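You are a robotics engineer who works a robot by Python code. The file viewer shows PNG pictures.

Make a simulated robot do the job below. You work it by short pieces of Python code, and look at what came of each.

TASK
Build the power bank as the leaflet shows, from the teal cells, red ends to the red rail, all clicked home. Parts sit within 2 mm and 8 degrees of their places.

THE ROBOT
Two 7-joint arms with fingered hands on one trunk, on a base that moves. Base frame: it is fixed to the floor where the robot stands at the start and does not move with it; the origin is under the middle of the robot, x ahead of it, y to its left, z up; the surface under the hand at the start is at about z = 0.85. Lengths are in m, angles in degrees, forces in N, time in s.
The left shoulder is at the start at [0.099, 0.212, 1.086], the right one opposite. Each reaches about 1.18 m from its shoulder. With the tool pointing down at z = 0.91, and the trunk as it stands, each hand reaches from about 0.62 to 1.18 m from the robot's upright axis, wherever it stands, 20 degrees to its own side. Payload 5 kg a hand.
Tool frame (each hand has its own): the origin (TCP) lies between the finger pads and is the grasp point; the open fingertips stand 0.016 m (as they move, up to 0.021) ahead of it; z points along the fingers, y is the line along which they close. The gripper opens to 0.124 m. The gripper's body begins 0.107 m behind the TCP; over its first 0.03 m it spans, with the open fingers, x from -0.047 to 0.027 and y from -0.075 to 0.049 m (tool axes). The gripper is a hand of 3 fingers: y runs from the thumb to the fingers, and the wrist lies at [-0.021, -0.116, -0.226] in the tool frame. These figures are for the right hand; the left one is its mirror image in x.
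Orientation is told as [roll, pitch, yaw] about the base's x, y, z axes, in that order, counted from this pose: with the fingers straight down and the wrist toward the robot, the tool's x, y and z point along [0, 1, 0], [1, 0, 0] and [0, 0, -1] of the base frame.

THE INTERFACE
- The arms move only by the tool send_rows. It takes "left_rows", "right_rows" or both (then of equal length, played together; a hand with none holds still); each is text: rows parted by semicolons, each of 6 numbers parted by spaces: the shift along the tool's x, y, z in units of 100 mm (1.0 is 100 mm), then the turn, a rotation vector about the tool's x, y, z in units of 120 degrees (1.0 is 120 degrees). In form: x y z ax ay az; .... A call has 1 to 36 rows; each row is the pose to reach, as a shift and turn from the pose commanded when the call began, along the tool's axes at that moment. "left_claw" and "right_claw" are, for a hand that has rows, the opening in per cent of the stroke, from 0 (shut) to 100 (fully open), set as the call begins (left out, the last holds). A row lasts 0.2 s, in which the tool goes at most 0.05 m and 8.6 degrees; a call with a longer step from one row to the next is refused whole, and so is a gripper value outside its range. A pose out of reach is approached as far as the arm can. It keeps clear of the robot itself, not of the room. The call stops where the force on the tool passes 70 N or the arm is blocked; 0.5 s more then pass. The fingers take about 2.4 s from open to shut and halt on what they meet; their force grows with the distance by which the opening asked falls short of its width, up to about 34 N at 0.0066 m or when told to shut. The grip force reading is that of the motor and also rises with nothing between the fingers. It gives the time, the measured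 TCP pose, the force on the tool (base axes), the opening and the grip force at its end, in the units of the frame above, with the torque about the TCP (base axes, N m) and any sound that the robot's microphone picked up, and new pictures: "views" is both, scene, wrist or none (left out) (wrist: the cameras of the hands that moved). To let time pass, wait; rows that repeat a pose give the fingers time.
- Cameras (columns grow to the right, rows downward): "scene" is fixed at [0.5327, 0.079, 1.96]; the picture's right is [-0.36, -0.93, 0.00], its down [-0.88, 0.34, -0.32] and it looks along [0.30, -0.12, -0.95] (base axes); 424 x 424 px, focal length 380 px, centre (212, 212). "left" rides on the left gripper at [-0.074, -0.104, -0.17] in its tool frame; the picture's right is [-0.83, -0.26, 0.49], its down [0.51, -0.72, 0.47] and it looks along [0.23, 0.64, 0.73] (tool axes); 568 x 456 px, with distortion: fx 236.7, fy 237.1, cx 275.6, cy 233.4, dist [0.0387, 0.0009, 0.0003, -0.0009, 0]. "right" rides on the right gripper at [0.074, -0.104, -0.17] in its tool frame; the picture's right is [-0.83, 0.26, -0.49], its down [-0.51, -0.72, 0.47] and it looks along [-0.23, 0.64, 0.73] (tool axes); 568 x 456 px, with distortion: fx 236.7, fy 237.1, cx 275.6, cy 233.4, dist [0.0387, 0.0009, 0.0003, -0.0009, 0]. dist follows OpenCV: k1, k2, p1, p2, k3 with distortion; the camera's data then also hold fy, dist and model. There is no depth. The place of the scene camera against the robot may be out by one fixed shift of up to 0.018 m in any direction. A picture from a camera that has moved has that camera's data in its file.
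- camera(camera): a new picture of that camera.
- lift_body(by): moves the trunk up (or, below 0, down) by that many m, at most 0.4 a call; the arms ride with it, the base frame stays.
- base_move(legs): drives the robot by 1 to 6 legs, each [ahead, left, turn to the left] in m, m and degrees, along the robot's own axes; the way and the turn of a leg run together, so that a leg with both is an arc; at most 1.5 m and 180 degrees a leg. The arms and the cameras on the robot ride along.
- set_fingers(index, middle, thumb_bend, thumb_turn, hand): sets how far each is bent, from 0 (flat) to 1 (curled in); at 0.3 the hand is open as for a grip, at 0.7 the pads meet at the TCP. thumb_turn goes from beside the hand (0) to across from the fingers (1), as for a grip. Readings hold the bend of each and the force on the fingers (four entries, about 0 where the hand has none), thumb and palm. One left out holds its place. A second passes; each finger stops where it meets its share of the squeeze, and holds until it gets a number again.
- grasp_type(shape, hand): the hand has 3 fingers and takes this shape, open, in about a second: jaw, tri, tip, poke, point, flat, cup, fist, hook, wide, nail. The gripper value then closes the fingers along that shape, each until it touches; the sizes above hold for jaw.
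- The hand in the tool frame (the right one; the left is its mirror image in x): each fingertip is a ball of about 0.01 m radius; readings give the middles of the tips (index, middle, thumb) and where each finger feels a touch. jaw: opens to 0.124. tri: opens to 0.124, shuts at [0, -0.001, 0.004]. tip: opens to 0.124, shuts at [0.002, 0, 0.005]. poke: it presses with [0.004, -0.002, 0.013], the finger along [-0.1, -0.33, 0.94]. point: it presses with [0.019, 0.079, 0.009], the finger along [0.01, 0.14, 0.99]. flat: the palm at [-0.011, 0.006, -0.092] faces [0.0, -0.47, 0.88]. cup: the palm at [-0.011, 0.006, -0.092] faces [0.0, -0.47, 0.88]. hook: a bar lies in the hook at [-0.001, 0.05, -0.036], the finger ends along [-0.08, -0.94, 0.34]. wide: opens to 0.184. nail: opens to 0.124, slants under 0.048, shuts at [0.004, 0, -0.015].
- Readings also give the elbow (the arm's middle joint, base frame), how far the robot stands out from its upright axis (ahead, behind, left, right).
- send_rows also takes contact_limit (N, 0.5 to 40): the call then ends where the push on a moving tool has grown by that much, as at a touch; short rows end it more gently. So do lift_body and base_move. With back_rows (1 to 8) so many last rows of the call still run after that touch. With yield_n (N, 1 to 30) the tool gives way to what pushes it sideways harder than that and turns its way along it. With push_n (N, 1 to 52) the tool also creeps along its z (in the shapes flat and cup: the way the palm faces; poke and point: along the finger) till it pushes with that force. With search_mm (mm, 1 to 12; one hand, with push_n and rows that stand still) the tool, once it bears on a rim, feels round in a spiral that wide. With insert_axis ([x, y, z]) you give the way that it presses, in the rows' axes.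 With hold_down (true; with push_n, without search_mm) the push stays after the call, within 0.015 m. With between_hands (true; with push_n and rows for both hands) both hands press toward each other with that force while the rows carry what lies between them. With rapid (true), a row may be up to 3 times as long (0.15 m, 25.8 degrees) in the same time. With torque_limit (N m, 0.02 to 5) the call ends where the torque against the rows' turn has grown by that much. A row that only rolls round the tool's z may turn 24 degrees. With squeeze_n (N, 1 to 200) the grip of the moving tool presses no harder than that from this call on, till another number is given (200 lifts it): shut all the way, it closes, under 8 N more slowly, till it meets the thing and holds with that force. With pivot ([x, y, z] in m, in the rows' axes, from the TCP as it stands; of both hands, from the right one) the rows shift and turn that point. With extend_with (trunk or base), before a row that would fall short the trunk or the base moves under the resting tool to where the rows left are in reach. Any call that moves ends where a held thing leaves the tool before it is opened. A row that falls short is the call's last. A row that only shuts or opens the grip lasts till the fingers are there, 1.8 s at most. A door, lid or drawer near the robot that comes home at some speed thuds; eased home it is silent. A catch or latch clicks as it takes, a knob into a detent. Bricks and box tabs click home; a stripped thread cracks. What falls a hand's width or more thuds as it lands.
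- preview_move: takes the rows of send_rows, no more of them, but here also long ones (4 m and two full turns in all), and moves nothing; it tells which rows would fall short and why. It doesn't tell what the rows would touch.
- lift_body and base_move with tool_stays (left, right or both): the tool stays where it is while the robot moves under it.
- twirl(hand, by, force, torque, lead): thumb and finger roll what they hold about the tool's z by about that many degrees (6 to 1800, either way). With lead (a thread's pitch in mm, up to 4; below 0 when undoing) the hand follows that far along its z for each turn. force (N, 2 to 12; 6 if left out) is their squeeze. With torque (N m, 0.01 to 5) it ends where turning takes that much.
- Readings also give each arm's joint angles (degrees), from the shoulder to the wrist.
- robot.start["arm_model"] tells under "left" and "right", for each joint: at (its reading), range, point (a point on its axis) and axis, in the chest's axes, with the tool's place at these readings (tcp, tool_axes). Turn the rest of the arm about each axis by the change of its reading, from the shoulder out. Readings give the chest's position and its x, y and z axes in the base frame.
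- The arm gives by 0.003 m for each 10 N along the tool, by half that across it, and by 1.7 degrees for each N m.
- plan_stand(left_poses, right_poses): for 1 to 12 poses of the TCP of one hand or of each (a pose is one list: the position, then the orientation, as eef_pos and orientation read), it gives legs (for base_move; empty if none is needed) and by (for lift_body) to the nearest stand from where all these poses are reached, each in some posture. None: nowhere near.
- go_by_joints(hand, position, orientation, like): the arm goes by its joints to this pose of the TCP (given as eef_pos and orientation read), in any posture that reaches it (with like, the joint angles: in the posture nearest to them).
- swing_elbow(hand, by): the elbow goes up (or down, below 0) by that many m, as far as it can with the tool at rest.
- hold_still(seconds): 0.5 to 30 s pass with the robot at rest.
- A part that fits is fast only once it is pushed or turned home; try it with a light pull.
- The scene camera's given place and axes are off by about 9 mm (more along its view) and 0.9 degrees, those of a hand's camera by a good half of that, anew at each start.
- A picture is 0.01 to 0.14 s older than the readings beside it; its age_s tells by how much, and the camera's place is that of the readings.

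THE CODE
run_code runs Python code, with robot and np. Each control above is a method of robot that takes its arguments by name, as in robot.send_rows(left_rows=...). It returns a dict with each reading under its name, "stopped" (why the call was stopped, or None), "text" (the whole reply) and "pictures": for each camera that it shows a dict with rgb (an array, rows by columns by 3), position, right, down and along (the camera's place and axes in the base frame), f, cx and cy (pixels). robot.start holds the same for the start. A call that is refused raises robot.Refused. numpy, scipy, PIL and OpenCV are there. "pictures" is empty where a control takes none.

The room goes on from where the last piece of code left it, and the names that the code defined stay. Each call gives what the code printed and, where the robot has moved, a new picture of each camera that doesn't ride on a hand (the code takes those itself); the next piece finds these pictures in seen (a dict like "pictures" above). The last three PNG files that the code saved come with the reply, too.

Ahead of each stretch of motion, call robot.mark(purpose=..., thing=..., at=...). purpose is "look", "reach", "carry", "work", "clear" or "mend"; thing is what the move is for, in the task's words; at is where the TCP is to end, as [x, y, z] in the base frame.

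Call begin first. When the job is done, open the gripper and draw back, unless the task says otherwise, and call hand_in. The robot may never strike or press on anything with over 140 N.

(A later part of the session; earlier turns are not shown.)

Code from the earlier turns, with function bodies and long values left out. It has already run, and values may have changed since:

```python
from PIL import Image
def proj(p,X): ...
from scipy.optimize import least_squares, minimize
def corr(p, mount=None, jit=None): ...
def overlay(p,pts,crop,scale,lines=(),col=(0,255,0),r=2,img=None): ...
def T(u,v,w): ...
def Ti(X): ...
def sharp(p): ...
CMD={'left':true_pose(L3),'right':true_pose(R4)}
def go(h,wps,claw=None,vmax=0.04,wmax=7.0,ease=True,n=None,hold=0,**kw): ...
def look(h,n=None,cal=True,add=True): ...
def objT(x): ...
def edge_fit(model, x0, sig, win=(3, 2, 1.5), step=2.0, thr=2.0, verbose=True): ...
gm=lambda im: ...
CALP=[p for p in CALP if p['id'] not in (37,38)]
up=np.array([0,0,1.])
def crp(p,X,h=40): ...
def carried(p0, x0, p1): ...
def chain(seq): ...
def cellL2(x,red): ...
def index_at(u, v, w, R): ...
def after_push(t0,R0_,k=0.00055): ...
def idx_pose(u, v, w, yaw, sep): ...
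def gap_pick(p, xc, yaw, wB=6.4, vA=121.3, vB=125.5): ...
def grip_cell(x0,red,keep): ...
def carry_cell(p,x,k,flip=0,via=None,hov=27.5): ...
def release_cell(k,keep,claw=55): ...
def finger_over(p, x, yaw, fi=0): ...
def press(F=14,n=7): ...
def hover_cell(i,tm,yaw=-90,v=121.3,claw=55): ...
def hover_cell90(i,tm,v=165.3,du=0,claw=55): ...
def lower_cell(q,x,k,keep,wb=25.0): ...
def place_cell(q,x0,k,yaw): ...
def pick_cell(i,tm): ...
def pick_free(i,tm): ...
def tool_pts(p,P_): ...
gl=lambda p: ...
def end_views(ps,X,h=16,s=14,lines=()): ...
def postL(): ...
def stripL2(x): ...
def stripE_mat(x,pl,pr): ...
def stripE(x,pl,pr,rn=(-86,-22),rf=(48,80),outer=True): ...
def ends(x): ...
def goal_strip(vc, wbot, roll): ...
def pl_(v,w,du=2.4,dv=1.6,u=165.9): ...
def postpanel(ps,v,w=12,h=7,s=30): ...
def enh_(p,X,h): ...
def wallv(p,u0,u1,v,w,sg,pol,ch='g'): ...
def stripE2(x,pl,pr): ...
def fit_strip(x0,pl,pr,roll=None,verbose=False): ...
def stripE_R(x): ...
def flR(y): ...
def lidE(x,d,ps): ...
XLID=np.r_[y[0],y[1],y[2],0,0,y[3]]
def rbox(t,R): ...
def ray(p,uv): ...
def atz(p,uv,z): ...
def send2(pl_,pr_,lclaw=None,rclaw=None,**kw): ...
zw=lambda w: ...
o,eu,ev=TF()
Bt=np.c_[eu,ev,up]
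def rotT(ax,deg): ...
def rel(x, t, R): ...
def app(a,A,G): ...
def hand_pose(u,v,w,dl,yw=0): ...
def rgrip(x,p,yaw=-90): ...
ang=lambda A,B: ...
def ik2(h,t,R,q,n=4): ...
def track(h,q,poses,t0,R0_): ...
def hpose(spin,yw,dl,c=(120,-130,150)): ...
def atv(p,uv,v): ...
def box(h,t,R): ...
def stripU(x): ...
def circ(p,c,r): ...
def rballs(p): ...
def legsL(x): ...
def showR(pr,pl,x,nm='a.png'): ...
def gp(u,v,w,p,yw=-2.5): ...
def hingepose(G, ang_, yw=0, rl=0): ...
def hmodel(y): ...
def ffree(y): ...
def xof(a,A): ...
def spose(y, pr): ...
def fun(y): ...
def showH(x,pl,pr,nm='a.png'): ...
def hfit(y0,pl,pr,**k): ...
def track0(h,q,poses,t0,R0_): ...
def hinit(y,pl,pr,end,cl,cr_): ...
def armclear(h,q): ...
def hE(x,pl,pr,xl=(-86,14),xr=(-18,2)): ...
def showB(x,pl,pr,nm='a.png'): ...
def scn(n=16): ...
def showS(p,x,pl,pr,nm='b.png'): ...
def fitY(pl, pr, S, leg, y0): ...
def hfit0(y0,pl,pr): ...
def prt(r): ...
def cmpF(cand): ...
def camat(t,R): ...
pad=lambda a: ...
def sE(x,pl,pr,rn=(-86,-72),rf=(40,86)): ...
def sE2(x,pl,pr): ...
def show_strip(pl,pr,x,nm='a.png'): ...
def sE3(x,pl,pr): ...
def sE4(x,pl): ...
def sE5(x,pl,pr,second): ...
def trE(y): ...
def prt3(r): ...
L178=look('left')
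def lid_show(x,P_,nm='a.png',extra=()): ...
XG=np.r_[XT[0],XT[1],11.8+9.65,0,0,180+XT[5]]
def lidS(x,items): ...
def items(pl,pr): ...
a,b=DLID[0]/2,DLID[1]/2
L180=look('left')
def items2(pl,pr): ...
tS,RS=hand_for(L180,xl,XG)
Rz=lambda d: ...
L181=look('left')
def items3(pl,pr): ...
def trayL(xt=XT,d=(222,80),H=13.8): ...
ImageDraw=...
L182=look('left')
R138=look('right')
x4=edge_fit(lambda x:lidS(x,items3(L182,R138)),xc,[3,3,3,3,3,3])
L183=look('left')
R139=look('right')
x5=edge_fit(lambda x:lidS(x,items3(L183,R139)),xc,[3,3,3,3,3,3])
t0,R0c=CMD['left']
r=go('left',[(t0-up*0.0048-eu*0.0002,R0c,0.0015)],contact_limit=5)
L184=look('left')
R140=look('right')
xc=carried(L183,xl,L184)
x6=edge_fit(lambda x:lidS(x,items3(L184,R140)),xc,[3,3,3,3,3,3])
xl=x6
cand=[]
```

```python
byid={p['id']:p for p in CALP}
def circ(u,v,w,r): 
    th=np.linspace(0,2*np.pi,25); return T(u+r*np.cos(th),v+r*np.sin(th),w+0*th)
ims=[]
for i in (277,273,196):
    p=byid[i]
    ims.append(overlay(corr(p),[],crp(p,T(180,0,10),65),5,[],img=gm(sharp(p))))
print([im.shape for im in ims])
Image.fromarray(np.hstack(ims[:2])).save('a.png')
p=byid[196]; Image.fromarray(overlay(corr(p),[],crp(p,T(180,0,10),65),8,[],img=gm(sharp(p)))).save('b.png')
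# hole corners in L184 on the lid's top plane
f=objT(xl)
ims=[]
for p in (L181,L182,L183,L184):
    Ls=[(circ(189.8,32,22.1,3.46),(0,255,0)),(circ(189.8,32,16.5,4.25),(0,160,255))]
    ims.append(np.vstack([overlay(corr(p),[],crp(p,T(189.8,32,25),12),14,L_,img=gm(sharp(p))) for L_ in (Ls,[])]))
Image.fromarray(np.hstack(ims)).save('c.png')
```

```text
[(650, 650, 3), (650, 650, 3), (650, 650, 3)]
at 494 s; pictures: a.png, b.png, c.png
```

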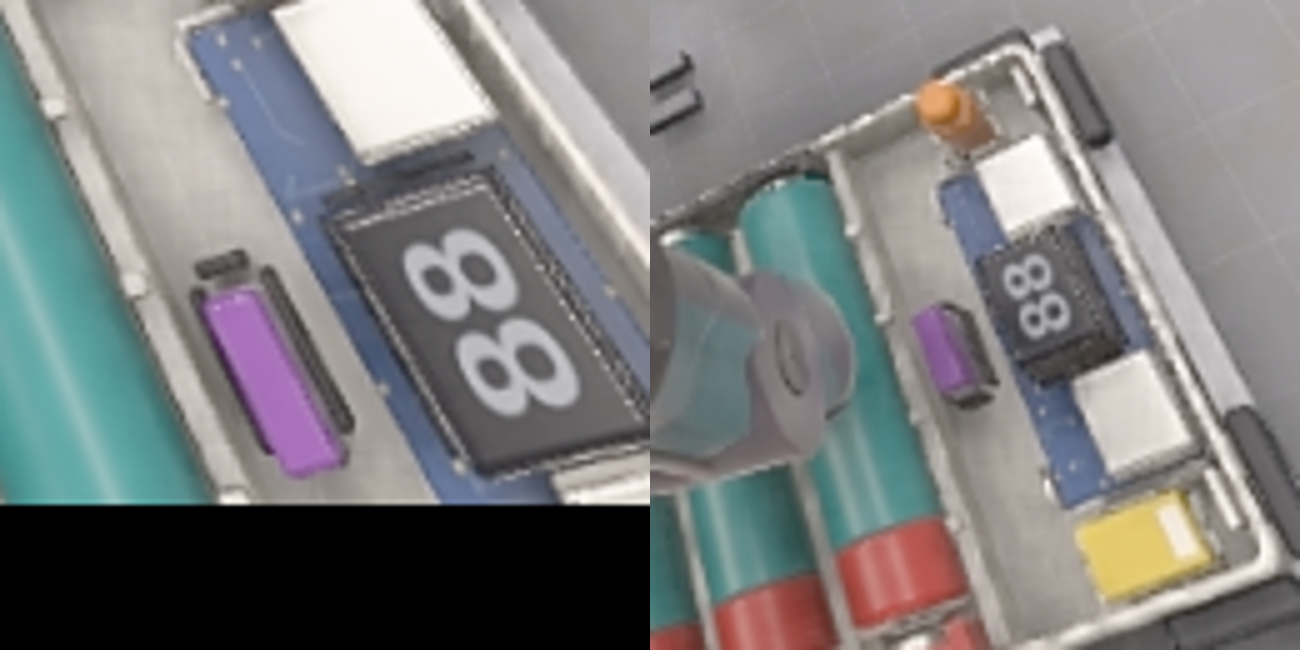

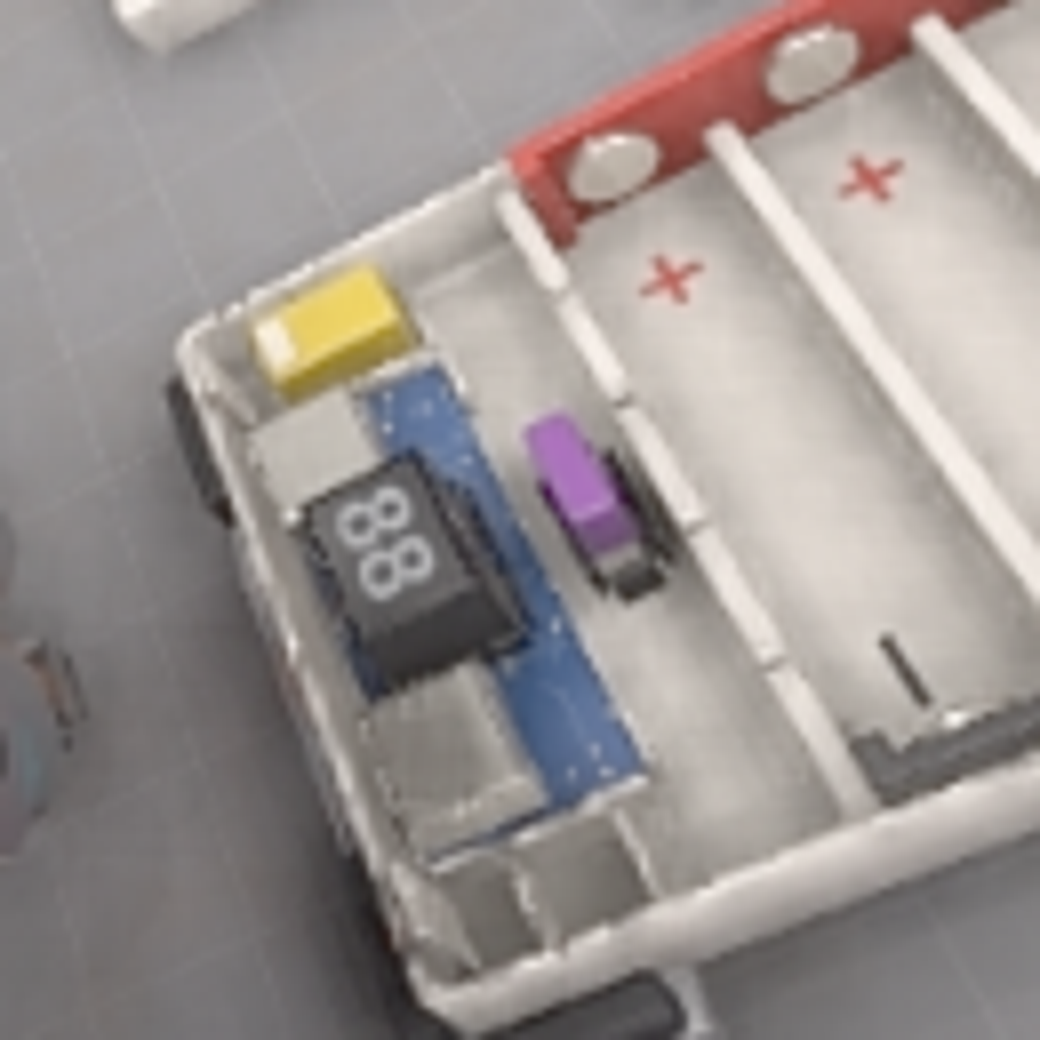

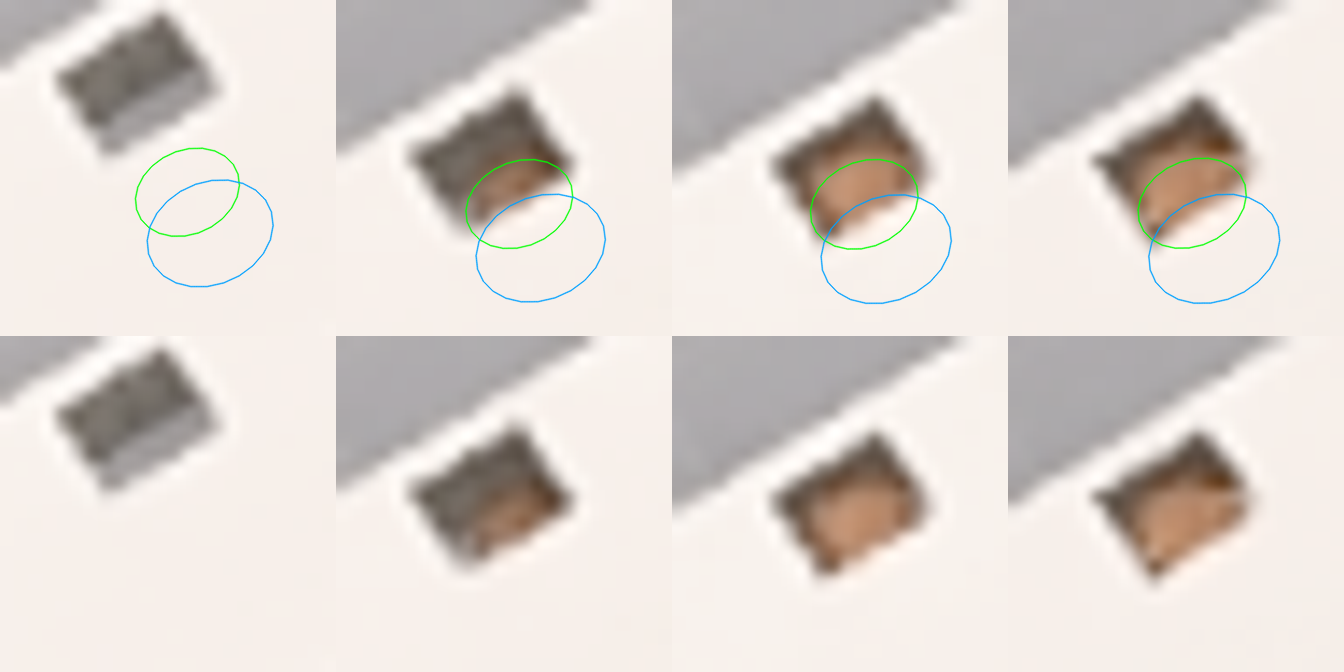

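```python
ims=[]
sq=lambda u0,u1,v0,v1,w:T(np.array([u0,u1,u1,u0,u0]),np.array([v0,v0,v1,v1,v0]),np.full(5,w))
for p in (L181,L182,L183,L184):
    Ls=[(sq(191.95-6.6,191.95+6.6,-8.65,8.05,18.65),(0,255,0))]
    ims.append(np.vstack([overlay(corr(p),[],crp(p,T(191.9,0,25),21),8,L_,img=sharp(p).clip(0,255).astype(np.uint8)) for L_ in (Ls,[])]))
Image.fromarray(np.hstack(ims)).save('a.png')
# rectify on the lid's top plane
def rect(p,x,x0,x1,y0,y1,s=20,z=0):
    f=objT(x); xs,ys=np.meshgrid(np.arange(x0,x1,1/s),np.arange(y0,y1,1/s),indexing='ij')
    Pw=f(np.stack([xs,ys,np.full_like(xs,z)],-1).reshape(-1,3)); uv=proj(corr(p),Pw).reshape(xs.shape+(2,)).astype(np.float32)
    import cv2
    im=cv2.remap(p['rgb'].astype(np.float32),uv[...,0],uv[...,1],cv2.INTER_CUBIC).clip(0,255).astype(np.uint8)
    I=Image.fromarray(im); d=ImageDraw.Draw(I)
    for xx in range(int(np.ceil(x0/5)*5),int(x1),5): d.line([(0,(xx-x0)*s),(8,(xx-x0)*s)],fill=(255,0,0)); d.text((10,(xx-x0)*s-5),str(xx),fill=(255,0,0))
    for yy in range(int(np.ceil(y0/5)*5),int(y1),5): d.line([((yy-y0)*s,0),((yy-y0)*s,8)],fill=(255,0,0)); d.text(((yy-y0)*s-5,10),str(yy),fill=(255,0,0))
    return np.array(I)
Image.fromarray(np.vstack([rect(L178,XLID,-113,-84,-43,15),rect(L184,xl,-113,-84,-43,15)])).save('b.png')
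```

```text
at 494 s; pictures: a.png, b.png
```

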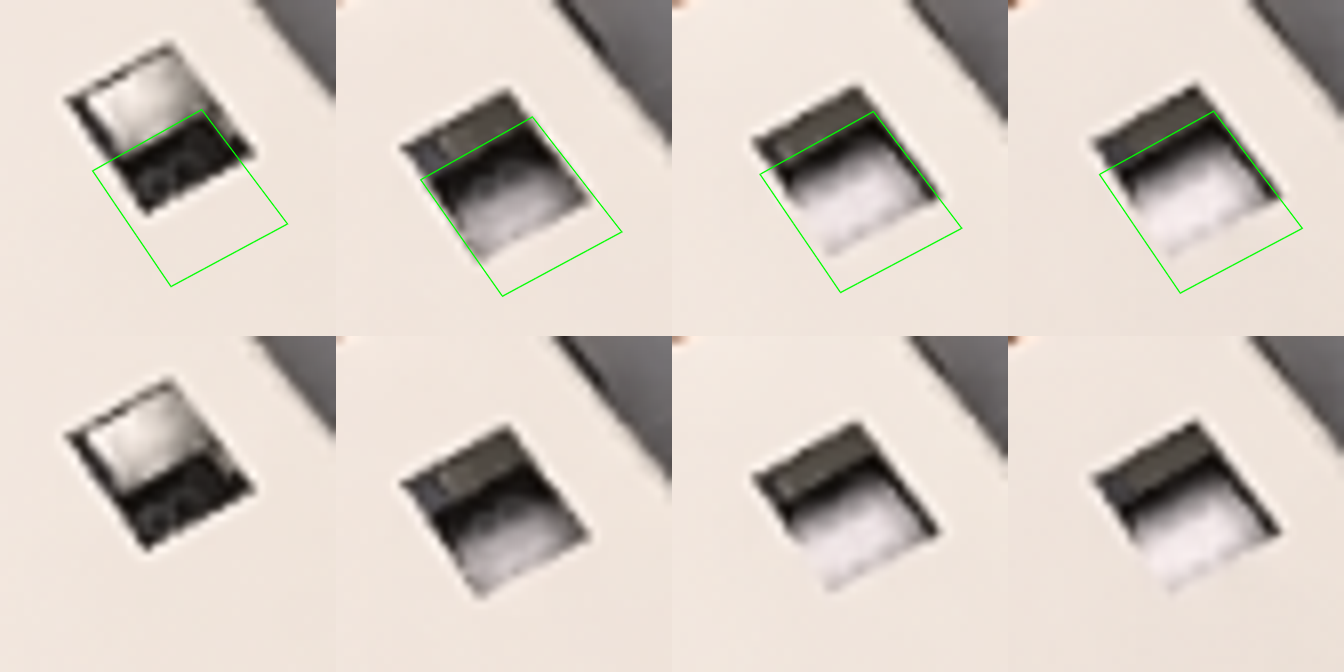

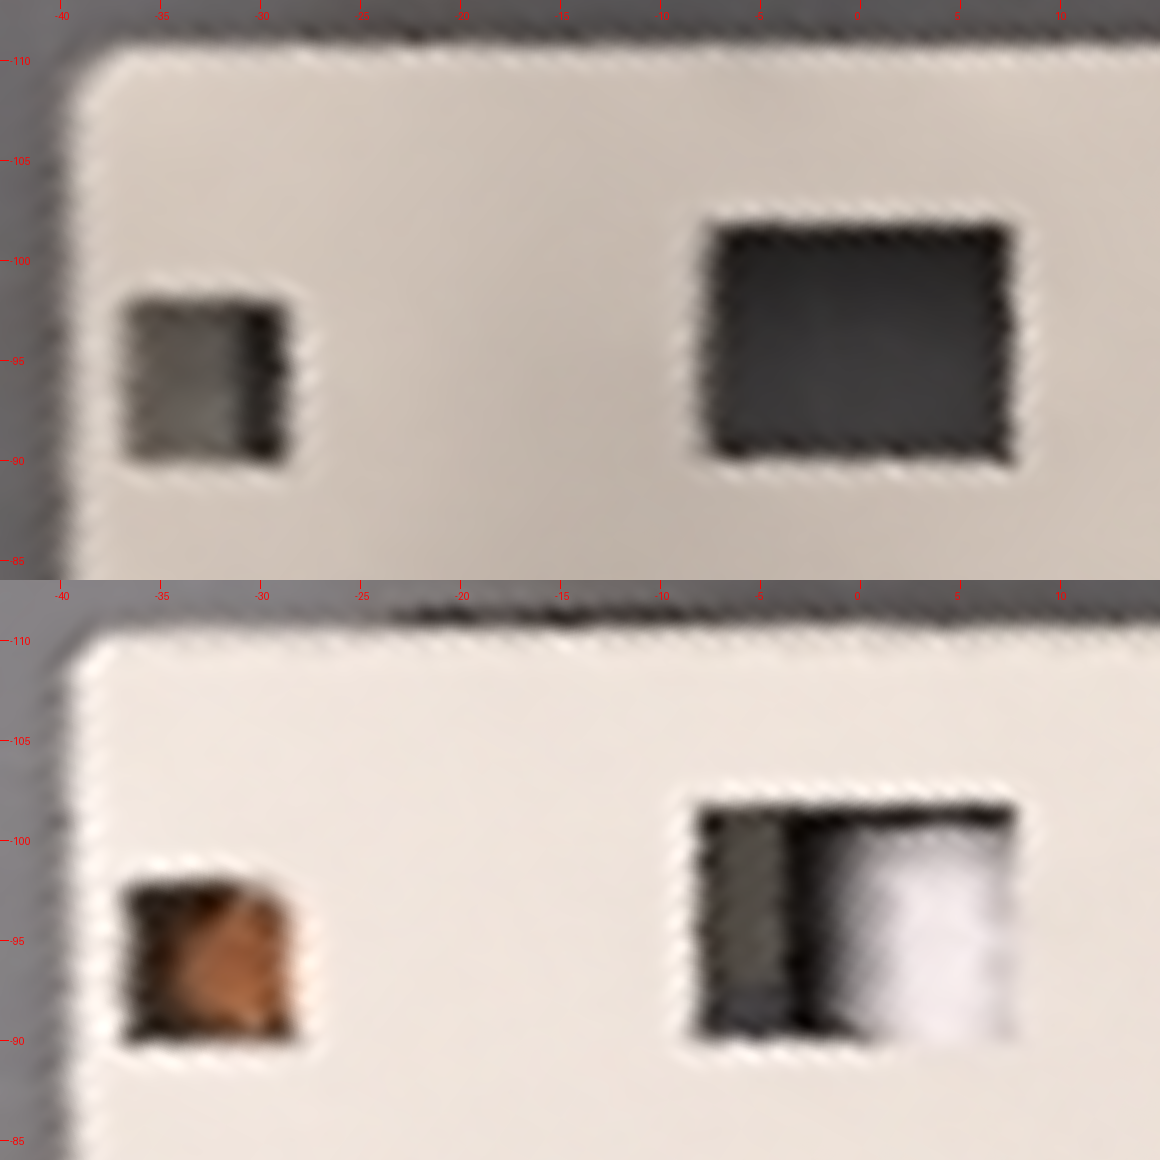

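```python
Fs=[];Ms=[];To=[]
for i in range(20):
    r=robot.camera(camera='left')
    if 'left_ft_force' not in r: print(r.keys()); break
    Fs.append(r['left_ft_force']); Ms.append(r['left_torque'])
print(r['text'][:1200])
if Fs:
    print(np.mean(Fs,0)@Bt,np.std(Fs,0),np.mean(Ms,0)@Bt,np.std(Ms,0))
print(Bt)
```

```text
dict_keys(['stopped', 'text', 'taken', 'pictures'])
taken
[[ 0.9835  0.1809  0.    ]
 [-0.1809  0.9835  0.    ]
 [ 0.      0.      1.    ]]
at 494 s; pictures: none, as the robot has not moved
```

```python
robot.mark(purpose='work',thing='lid',at=[float(v) for v in tS])
t0,R0c=CMD['left']
r=go('left',[(t0+eu*0.0006+ev*0.0008-up*0.0004,rotT((0,0,1),0.7)@R0c)],n=6,contact_limit=8)
prt3(r)
def lidnow(x,show=True):
    pl=look('left'); pr=look('right')
    x=edge_fit(lambda x:lidS(x,items3(pl,pr)),x,[3,3,3,3,3,3]); d=x-np.array(XG); f=objT(x)
    print('off seat',np.round(d,2),'gaps far+v,far-v,near+v,near-v',np.round([Ti(f(np.array([sx*a,sy*b,0])))[2]-XG[2] for sx in(-1,1) for sy in(-1,1)],1))
    if show:
        Image.fromarray(overlay(corr(pl),[],(290,180,450,340),6,[],img=gm(sharp(pl)))).save('a.png')
        Image.fromarray(overlay(corr(pr),[],(70,310,260,420),7,[],img=gm(sharp(pr)))).save('b.png')
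    return x,pl,pr
x7,L185,R141=lidnow(xl)
```

```text
t 494.9 stop: None | left T [97.2 -1.1 29.6] z 0.8972 [-0.2, 0.4, 80.3] F [0.2, 1.4, 5.7] open 0.075 g 7.8 [4.2, 3.7, 0.0, 0.0, 7.6, 0.0]
   > left_touch: [[-0.0074, 0.0407, 0.005], [0.0163, 0.0407, 0.0053], [0.0005, -0.0394, 0.0064]]
494.9 open 0.075 g 7.8 [4.2, 3.7, 7.6] F [0.2, 1.4, 5.7] M [0.1, -0.01, -0.12] [[-8.0, 48.4, 5.3], [15.0, 48.6, 3.8], [0.4, -47.4, 3.5]] [[-7.4, 40.7, 5.0], [16.3, 40.7, 5.3], [0.5, -39.4, 6.4]] []
pic 371 left 135 0 med 0.08 jit [ 1.61 -0.3   0.57] [-0.03 -0.09  0.  ] sd [0.04 0.03 0.07] | T [98.63 -1.41 30.54] [-0.26  0.4  80.31] | true-cmd [-0.31 -0.64  1.73] [-0.08 -0.02  0.02]
pic 372 right 154 0 med 0.12 jit [ 2.52 -0.31 -0.56] [0.02 0.23 0.06] sd [0.11 0.13 0.15] | T [  93.8  -277.37  133.86] [ -47.72   47.85 -149.79] | true-cmd [ 1.41 -1.47  2.18] [-0.01  0.47  0.22]
x [ 95.88  -0.2   24.06  -0.48   1.14 180.27] 
sd [0.07 0.07 0.08 0.11 0.07 0.05]
371:42/0.21 371:39/-0.00 371:21/0.10 371:61/0.06 371:12/0.03 372:30/-0.13 372:12/-0.38 372:40/0.00 372:19/-0.08
off seat [ 0.08  0.4   2.61 -0.48  1.14  0.39] gaps far+v,far-v,near+v,near-v [5.2 4.5 0.7 0.1]
at 495 s; pictures: scene, a.png, b.png
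```

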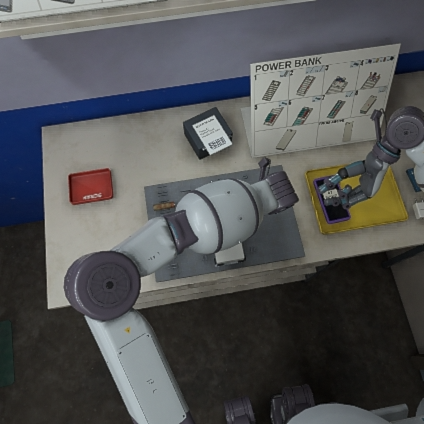

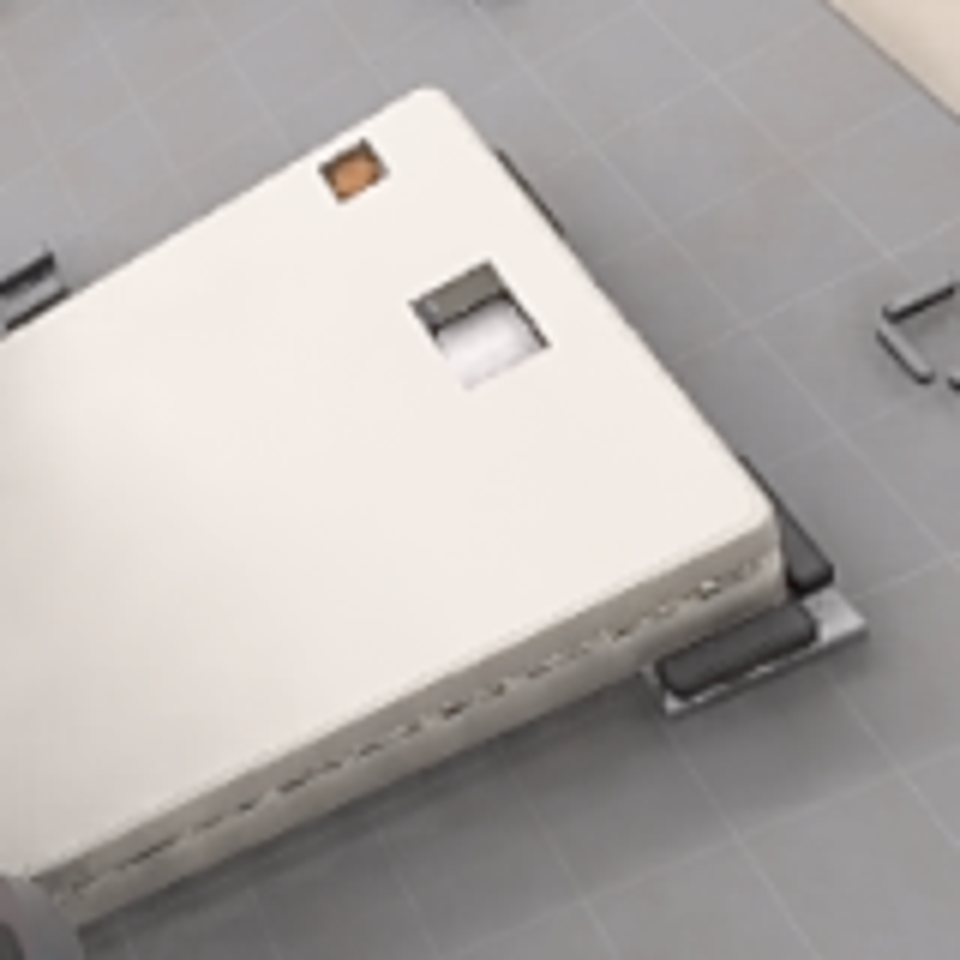

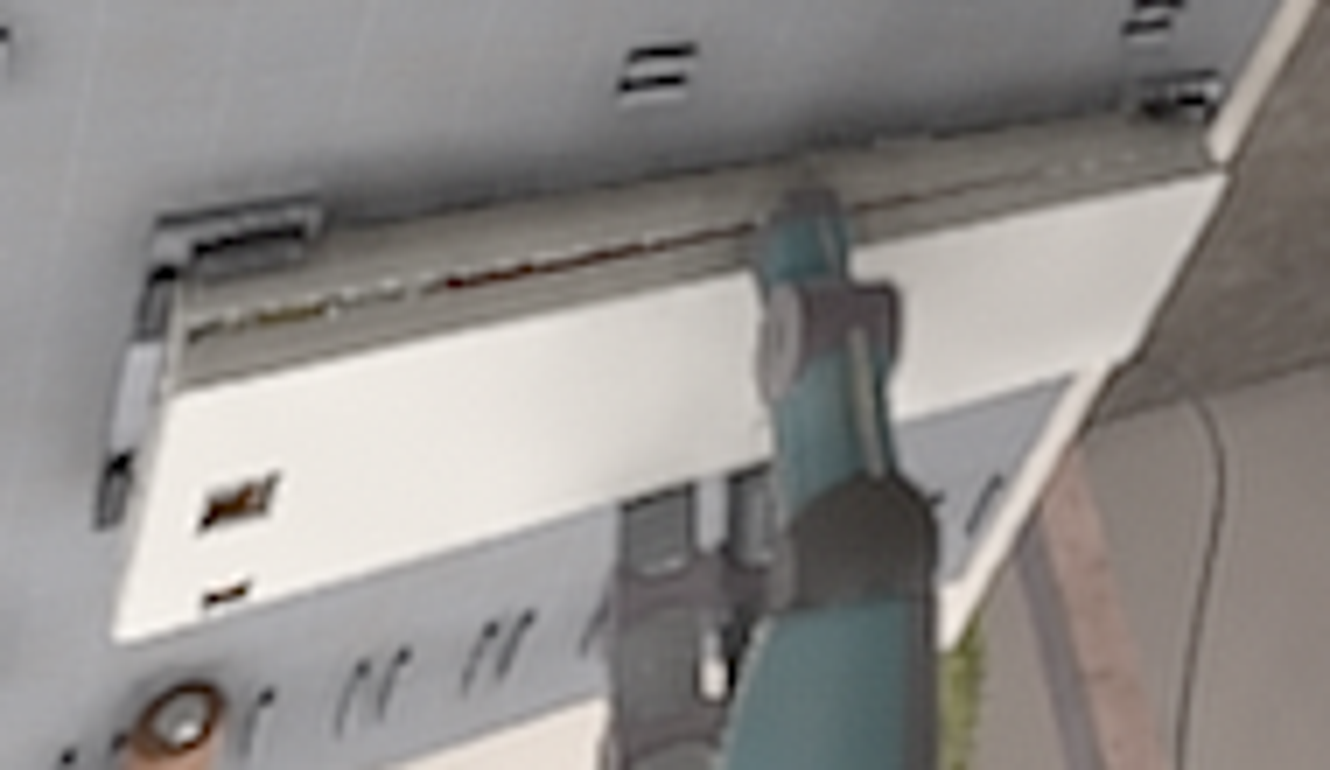

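```python
xl=x7
def view(i,X,h,s,Ls=[]):
    p=byid[i]; return overlay(corr(p),[],crp(p,X,h),s,Ls,img=gm(sharp(p)))
byid={p['id']:p for p in CALP}
X=T(200,31,14)
Image.fromarray(np.vstack([np.hstack([view(i,X,22,10) for i in row]) for row in ((273,268,232),(198,279,354))])).save('a.png')
Image.fromarray(np.vstack([np.hstack([view(i,T(195,0,14),36,9) for i in row]) for row in ((318,324),(208,355))])).save('b.png')
```

```text
at 495 s; pictures: a.png, b.png
```

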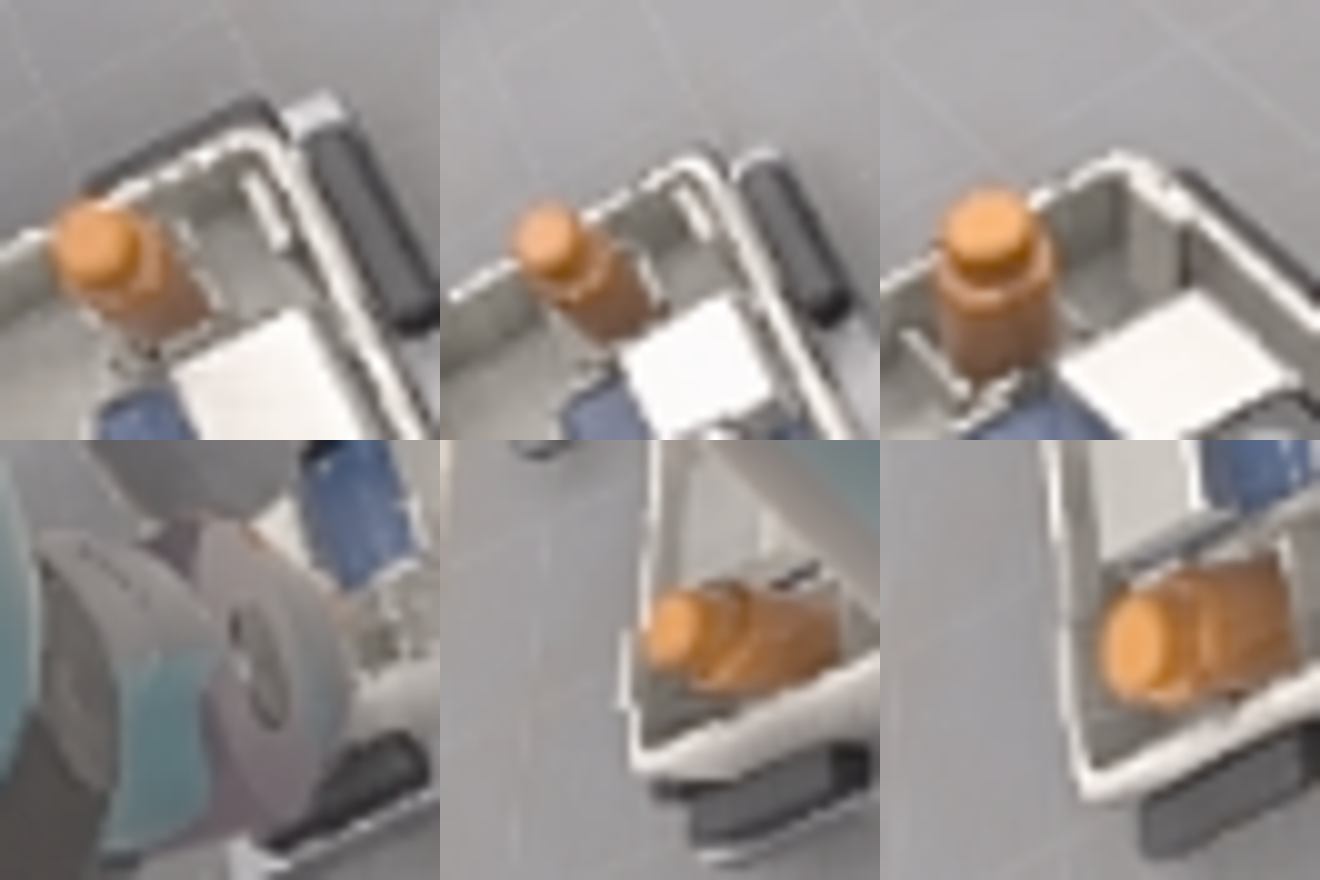

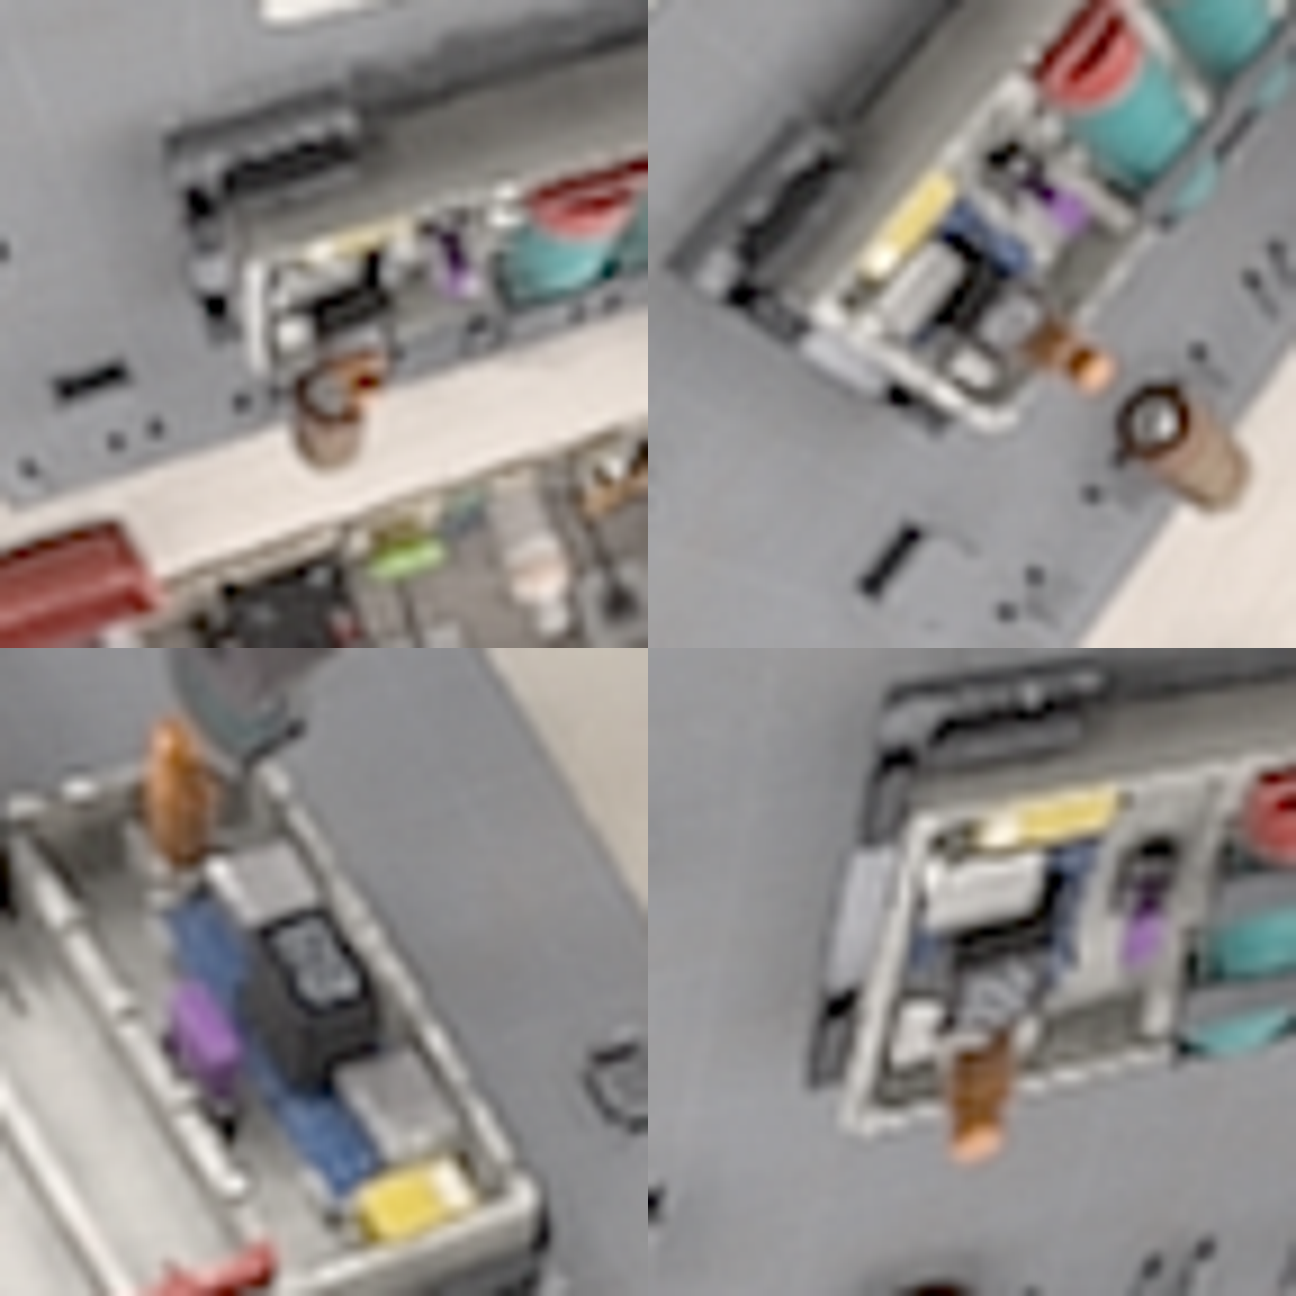

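```python
def tri_(obs,X0,h=22,s=10,Xc=None):
    Xc=X if Xc is None else Xc
    O_=[]
    for i,(cx,cy) in obs.items():
        p=byid[i]; bx=crp(p,Xc,h); O_.append((corr(p),np.array([bx[0]+(cx+.5)/s-.5,bx[1]+(cy+.5)/s-.5])))
    fun=lambda x:np.concatenate([proj(q,T(*x))-uv for q,uv in O_])
    o=least_squares(fun,X0); print(np.round(o.x,2),np.round(o.fun,2)); return o.x
tri_({273:(97,240),268:(107,238),232:(105,225),279:(238,190),354:(257,208)},[190,32,22.])
tri_({273:(263,210),268:(257,212),232:(287,195),279:(187,230)},[203,32,15.])
ims=[]
for p in (L182,L183,L184,L185):
    ims.append(np.vstack([overlay(corr(p),[],crp(p,T(189.8,32,25),12),14,L_,img=gm(sharp(p))) for L_ in ([(circ(189.8,32,22.1,3.46),(0,255,0))],[])]))
Image.fromarray(np.hstack(ims)).save('c.png')
Image.fromarray(np.vstack([rect(L183,x5,-113,-84,-43,15),rect(L185,xl,-113,-84,-43,15)])).save('b.png')
```

```text
[190.5   31.74  21.13] [-0.4  -0.31  0.11 -0.11  0.22  0.27 -0.12  0.57  0.   -0.59]
[203.93  29.84  15.1 ] [ 0.51 -0.16 -0.07 -0.16 -0.47  0.26 -0.2  -0.24]
at 495 s; pictures: c.png, b.png
```

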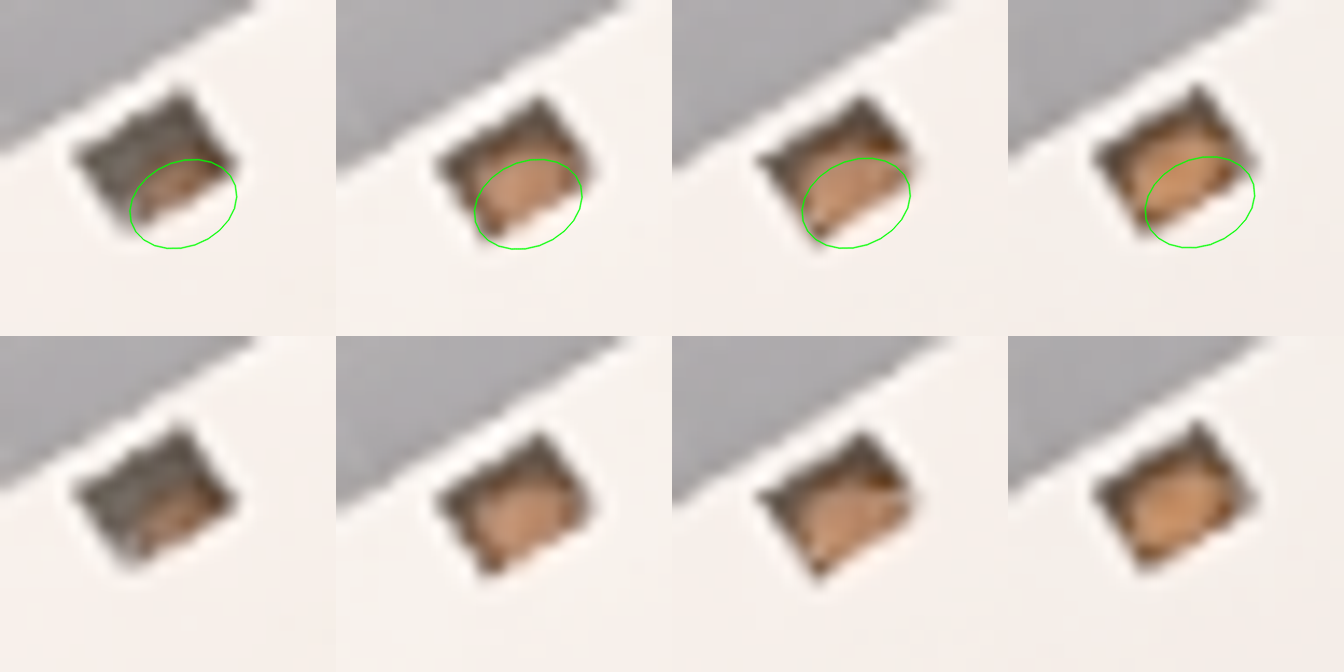

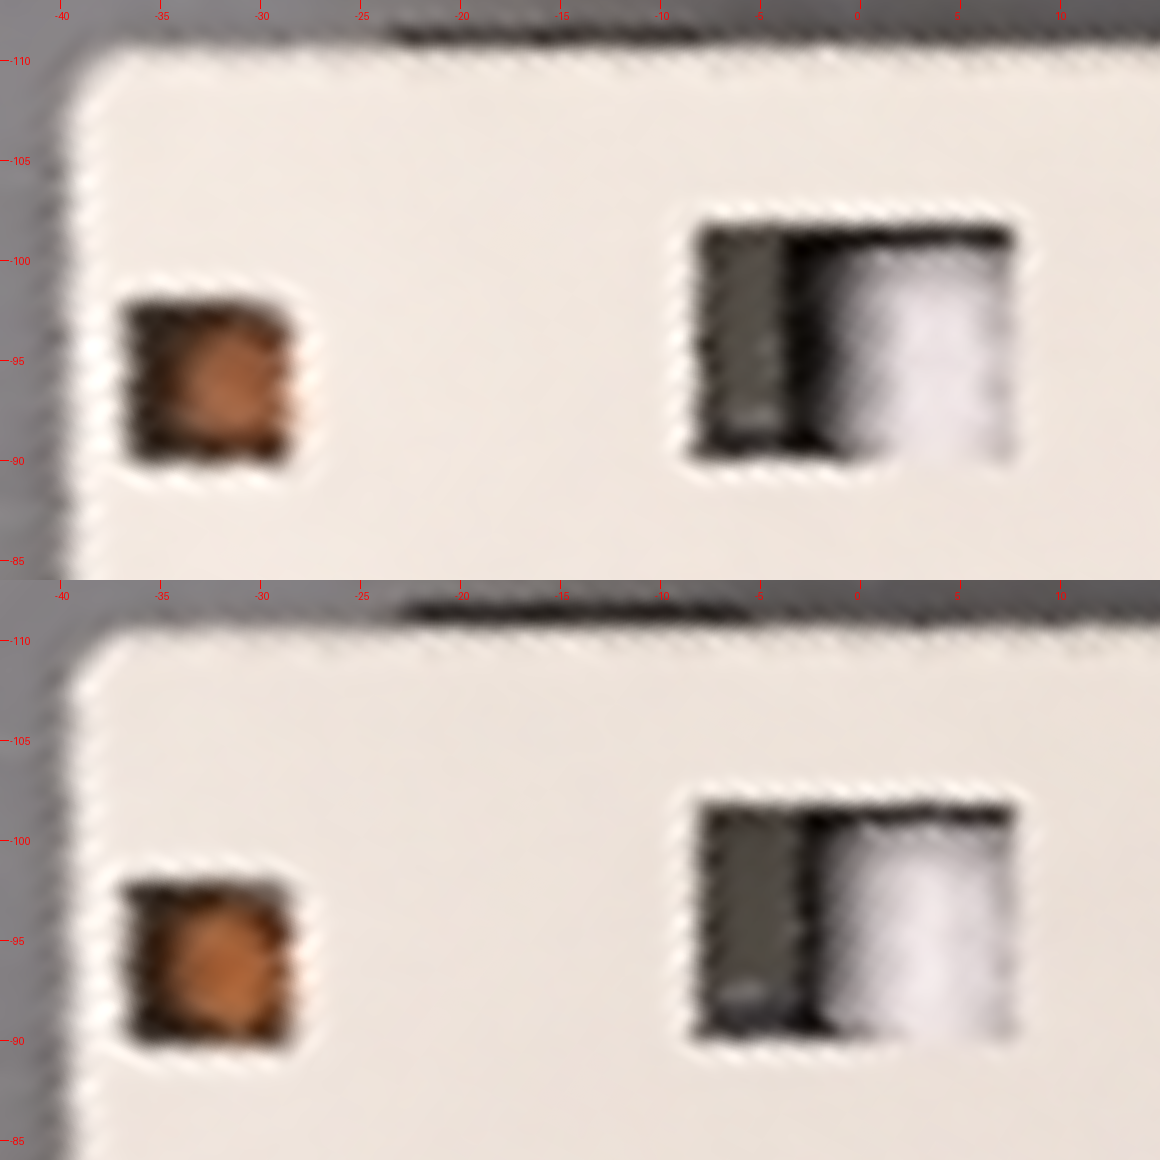

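```python
def holesL(x):
    f=objT(x); o=[]
    for x0,x1,y0,y1 in ((-98.2,-89.8,-36.9,-28.4),(-101.9,-89.9,-7.9,7.9)):
        o.append((f(np.array([[x0,y0,0],[x1,y0,0],[x1,y1,0],[x0,y1,0],[x0,y0,0]])),(0,160,255)))
    return o
ims=[]
for p,x in ((R138,x4),(R139,x5),(R140,x6),(R141,x7)):
    Ls=[(circ(190,32,22.1,3.46),(0,255,0)),(circ(190,32,16.5,4.25),(255,255,0)),(circ(190,32,6,4.25),(255,255,0))]+holesL(x)
    ims.append(np.vstack([overlay(corr(p),[],crp(p,T(190,16,25),14),12,L_,img=gm(im)) for L_,im in ((Ls,sharp(p)),([],sharp(p)),([],p['rgb']))]))
Image.fromarray(np.hstack(ims)).save('a.png')
# raw pixels of the small hole
ims=[]
for p in (L178,L180,L181,L182,L183,L184,L185):
    im=Image.fromarray(gm(p['rgb'])).crop((340,200,358,217)).resize((18*18,17*18),Image.NEAREST); ims.append(np.array(im))
Image.fromarray(np.vstack([np.hstack(ims[:4]),np.hstack(ims[3:])])).save('b.png')
```

```text
at 495 s; pictures: a.png, b.png
```

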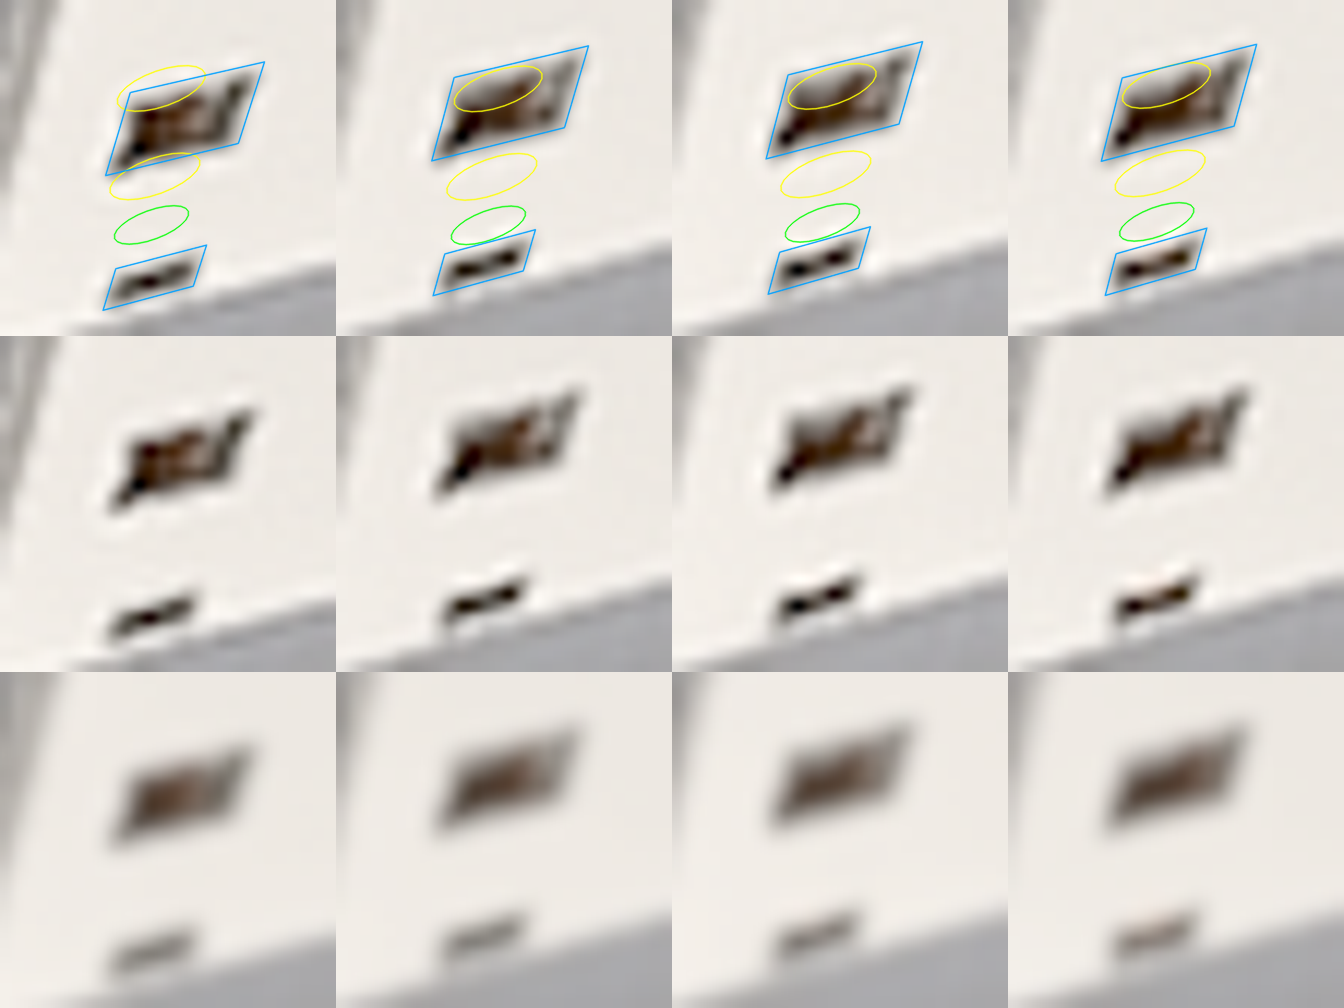

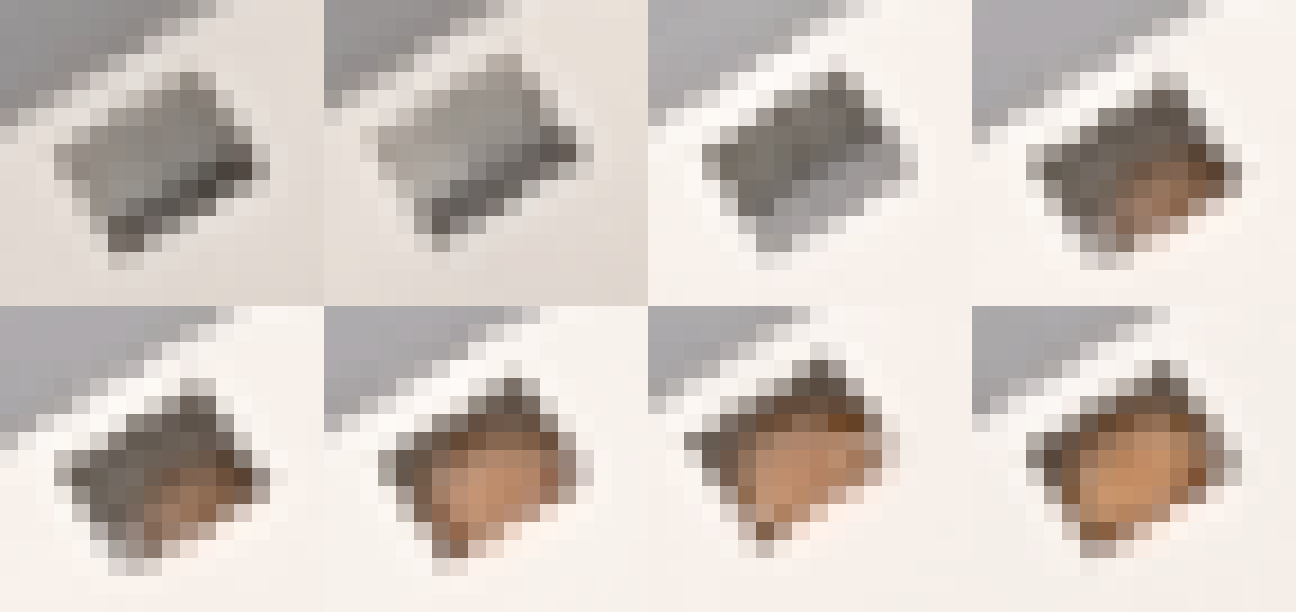

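```python
robot.mark(purpose='mend',thing='lid',at=[float(v) for v in tS+up*0.003])
t0,R0c=CMD['left']
r=go('left',[(t0+up*0.0031-ev*0.0002,rotT((0,0,1),-0.25)@rotT((0,1,0),-1.3)@R0c)],n=4,contact_limit=8)
prt3(r)
x8,L186,R142=lidnow(xl,show=False)
def pinview(ps,nm='a.png'):
    ims=[]
    for p,x in ps:
        ims.append(np.vstack([overlay(corr(p),[],crp(p,T(189.8,32,25),12),14,L_,img=gm(sharp(p))) for L_ in ([(circ(190,32,22.1,3.46),(0,255,0))]+holesL(x)[:1],[])]))
    Image.fromarray(np.hstack(ims)).save(nm)
pinview([(L182,x4),(L184,x6),(L185,x7),(L186,x8)])
Image.fromarray(overlay(corr(R142),[],(70,310,260,420),7,[],img=gm(sharp(R142)))).save('b.png')
```

```text
t 496.1 stop: None | left T [97.9 -1.5 30.5] z 0.8981 [-1.5, 0.2, 79.9] F [-2.6, 0.5, 0.5] open 0.0752 g 7.9 [4.0, 3.2, 0.0, 0.1, 6.6, 0.0]
   > left_touch: [[-0.0075, 0.041, 0.006], [0.0156, 0.0404, 0.0062], [0.0003, -0.0391, 0.0062]]
496.1 open 0.0752 g 7.9 [4.0, 3.2, 6.6] F [-2.6, 0.5, 0.5] M [0.04, 0.04, -0.02] [[-8.0, 48.4, 5.3], [15.0, 48.6, 3.8], [0.4, -47.4, 3.5]] [[-7.5, 41.0, 6.0], [15.6, 40.4, 6.2], [0.3, -39.1, 6.2]] []
pic 373 left 131 0 med 0.08 jit [ 0.84 -1.35  0.91] [-0.09 -0.08  0.01] sd [0.04 0.03 0.07] | T [99.3  -1.86 31.58] [-1.63  0.22 79.96] | true-cmd [ 0.36 -0.89 -0.33] [ 0.1  -0.13 -0.07]
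pic 374 right 158 0 med 0.12 jit [ 2.46 -0.2  -0.5 ] [0.03 0.25 0.06] sd [0.11 0.13 0.16] | T [  93.94 -277.38  133.79] [ -47.76   47.83 -149.83] | true-cmd [ 1.54 -1.48  2.11] [0.   0.5  0.22]
x [ 96.31  -0.65  24.18  -0.53   1.2  180.05] 
sd [0.08 0.07 0.08 0.11 0.07 0.05]
373:41/0.19 373:39/-0.01 373:21/0.16 373:60/0.06 373:12/-0.00 374:30/-0.16 374:12/-0.43 374:41/-0.03 374:19/-0.02
off seat [ 0.5  -0.05  2.73 -0.53  1.2   0.17] gaps far+v,far-v,near+v,near-v [5.4 4.7 0.8 0. ]
at 496 s; pictures: scene, a.png, b.png
```

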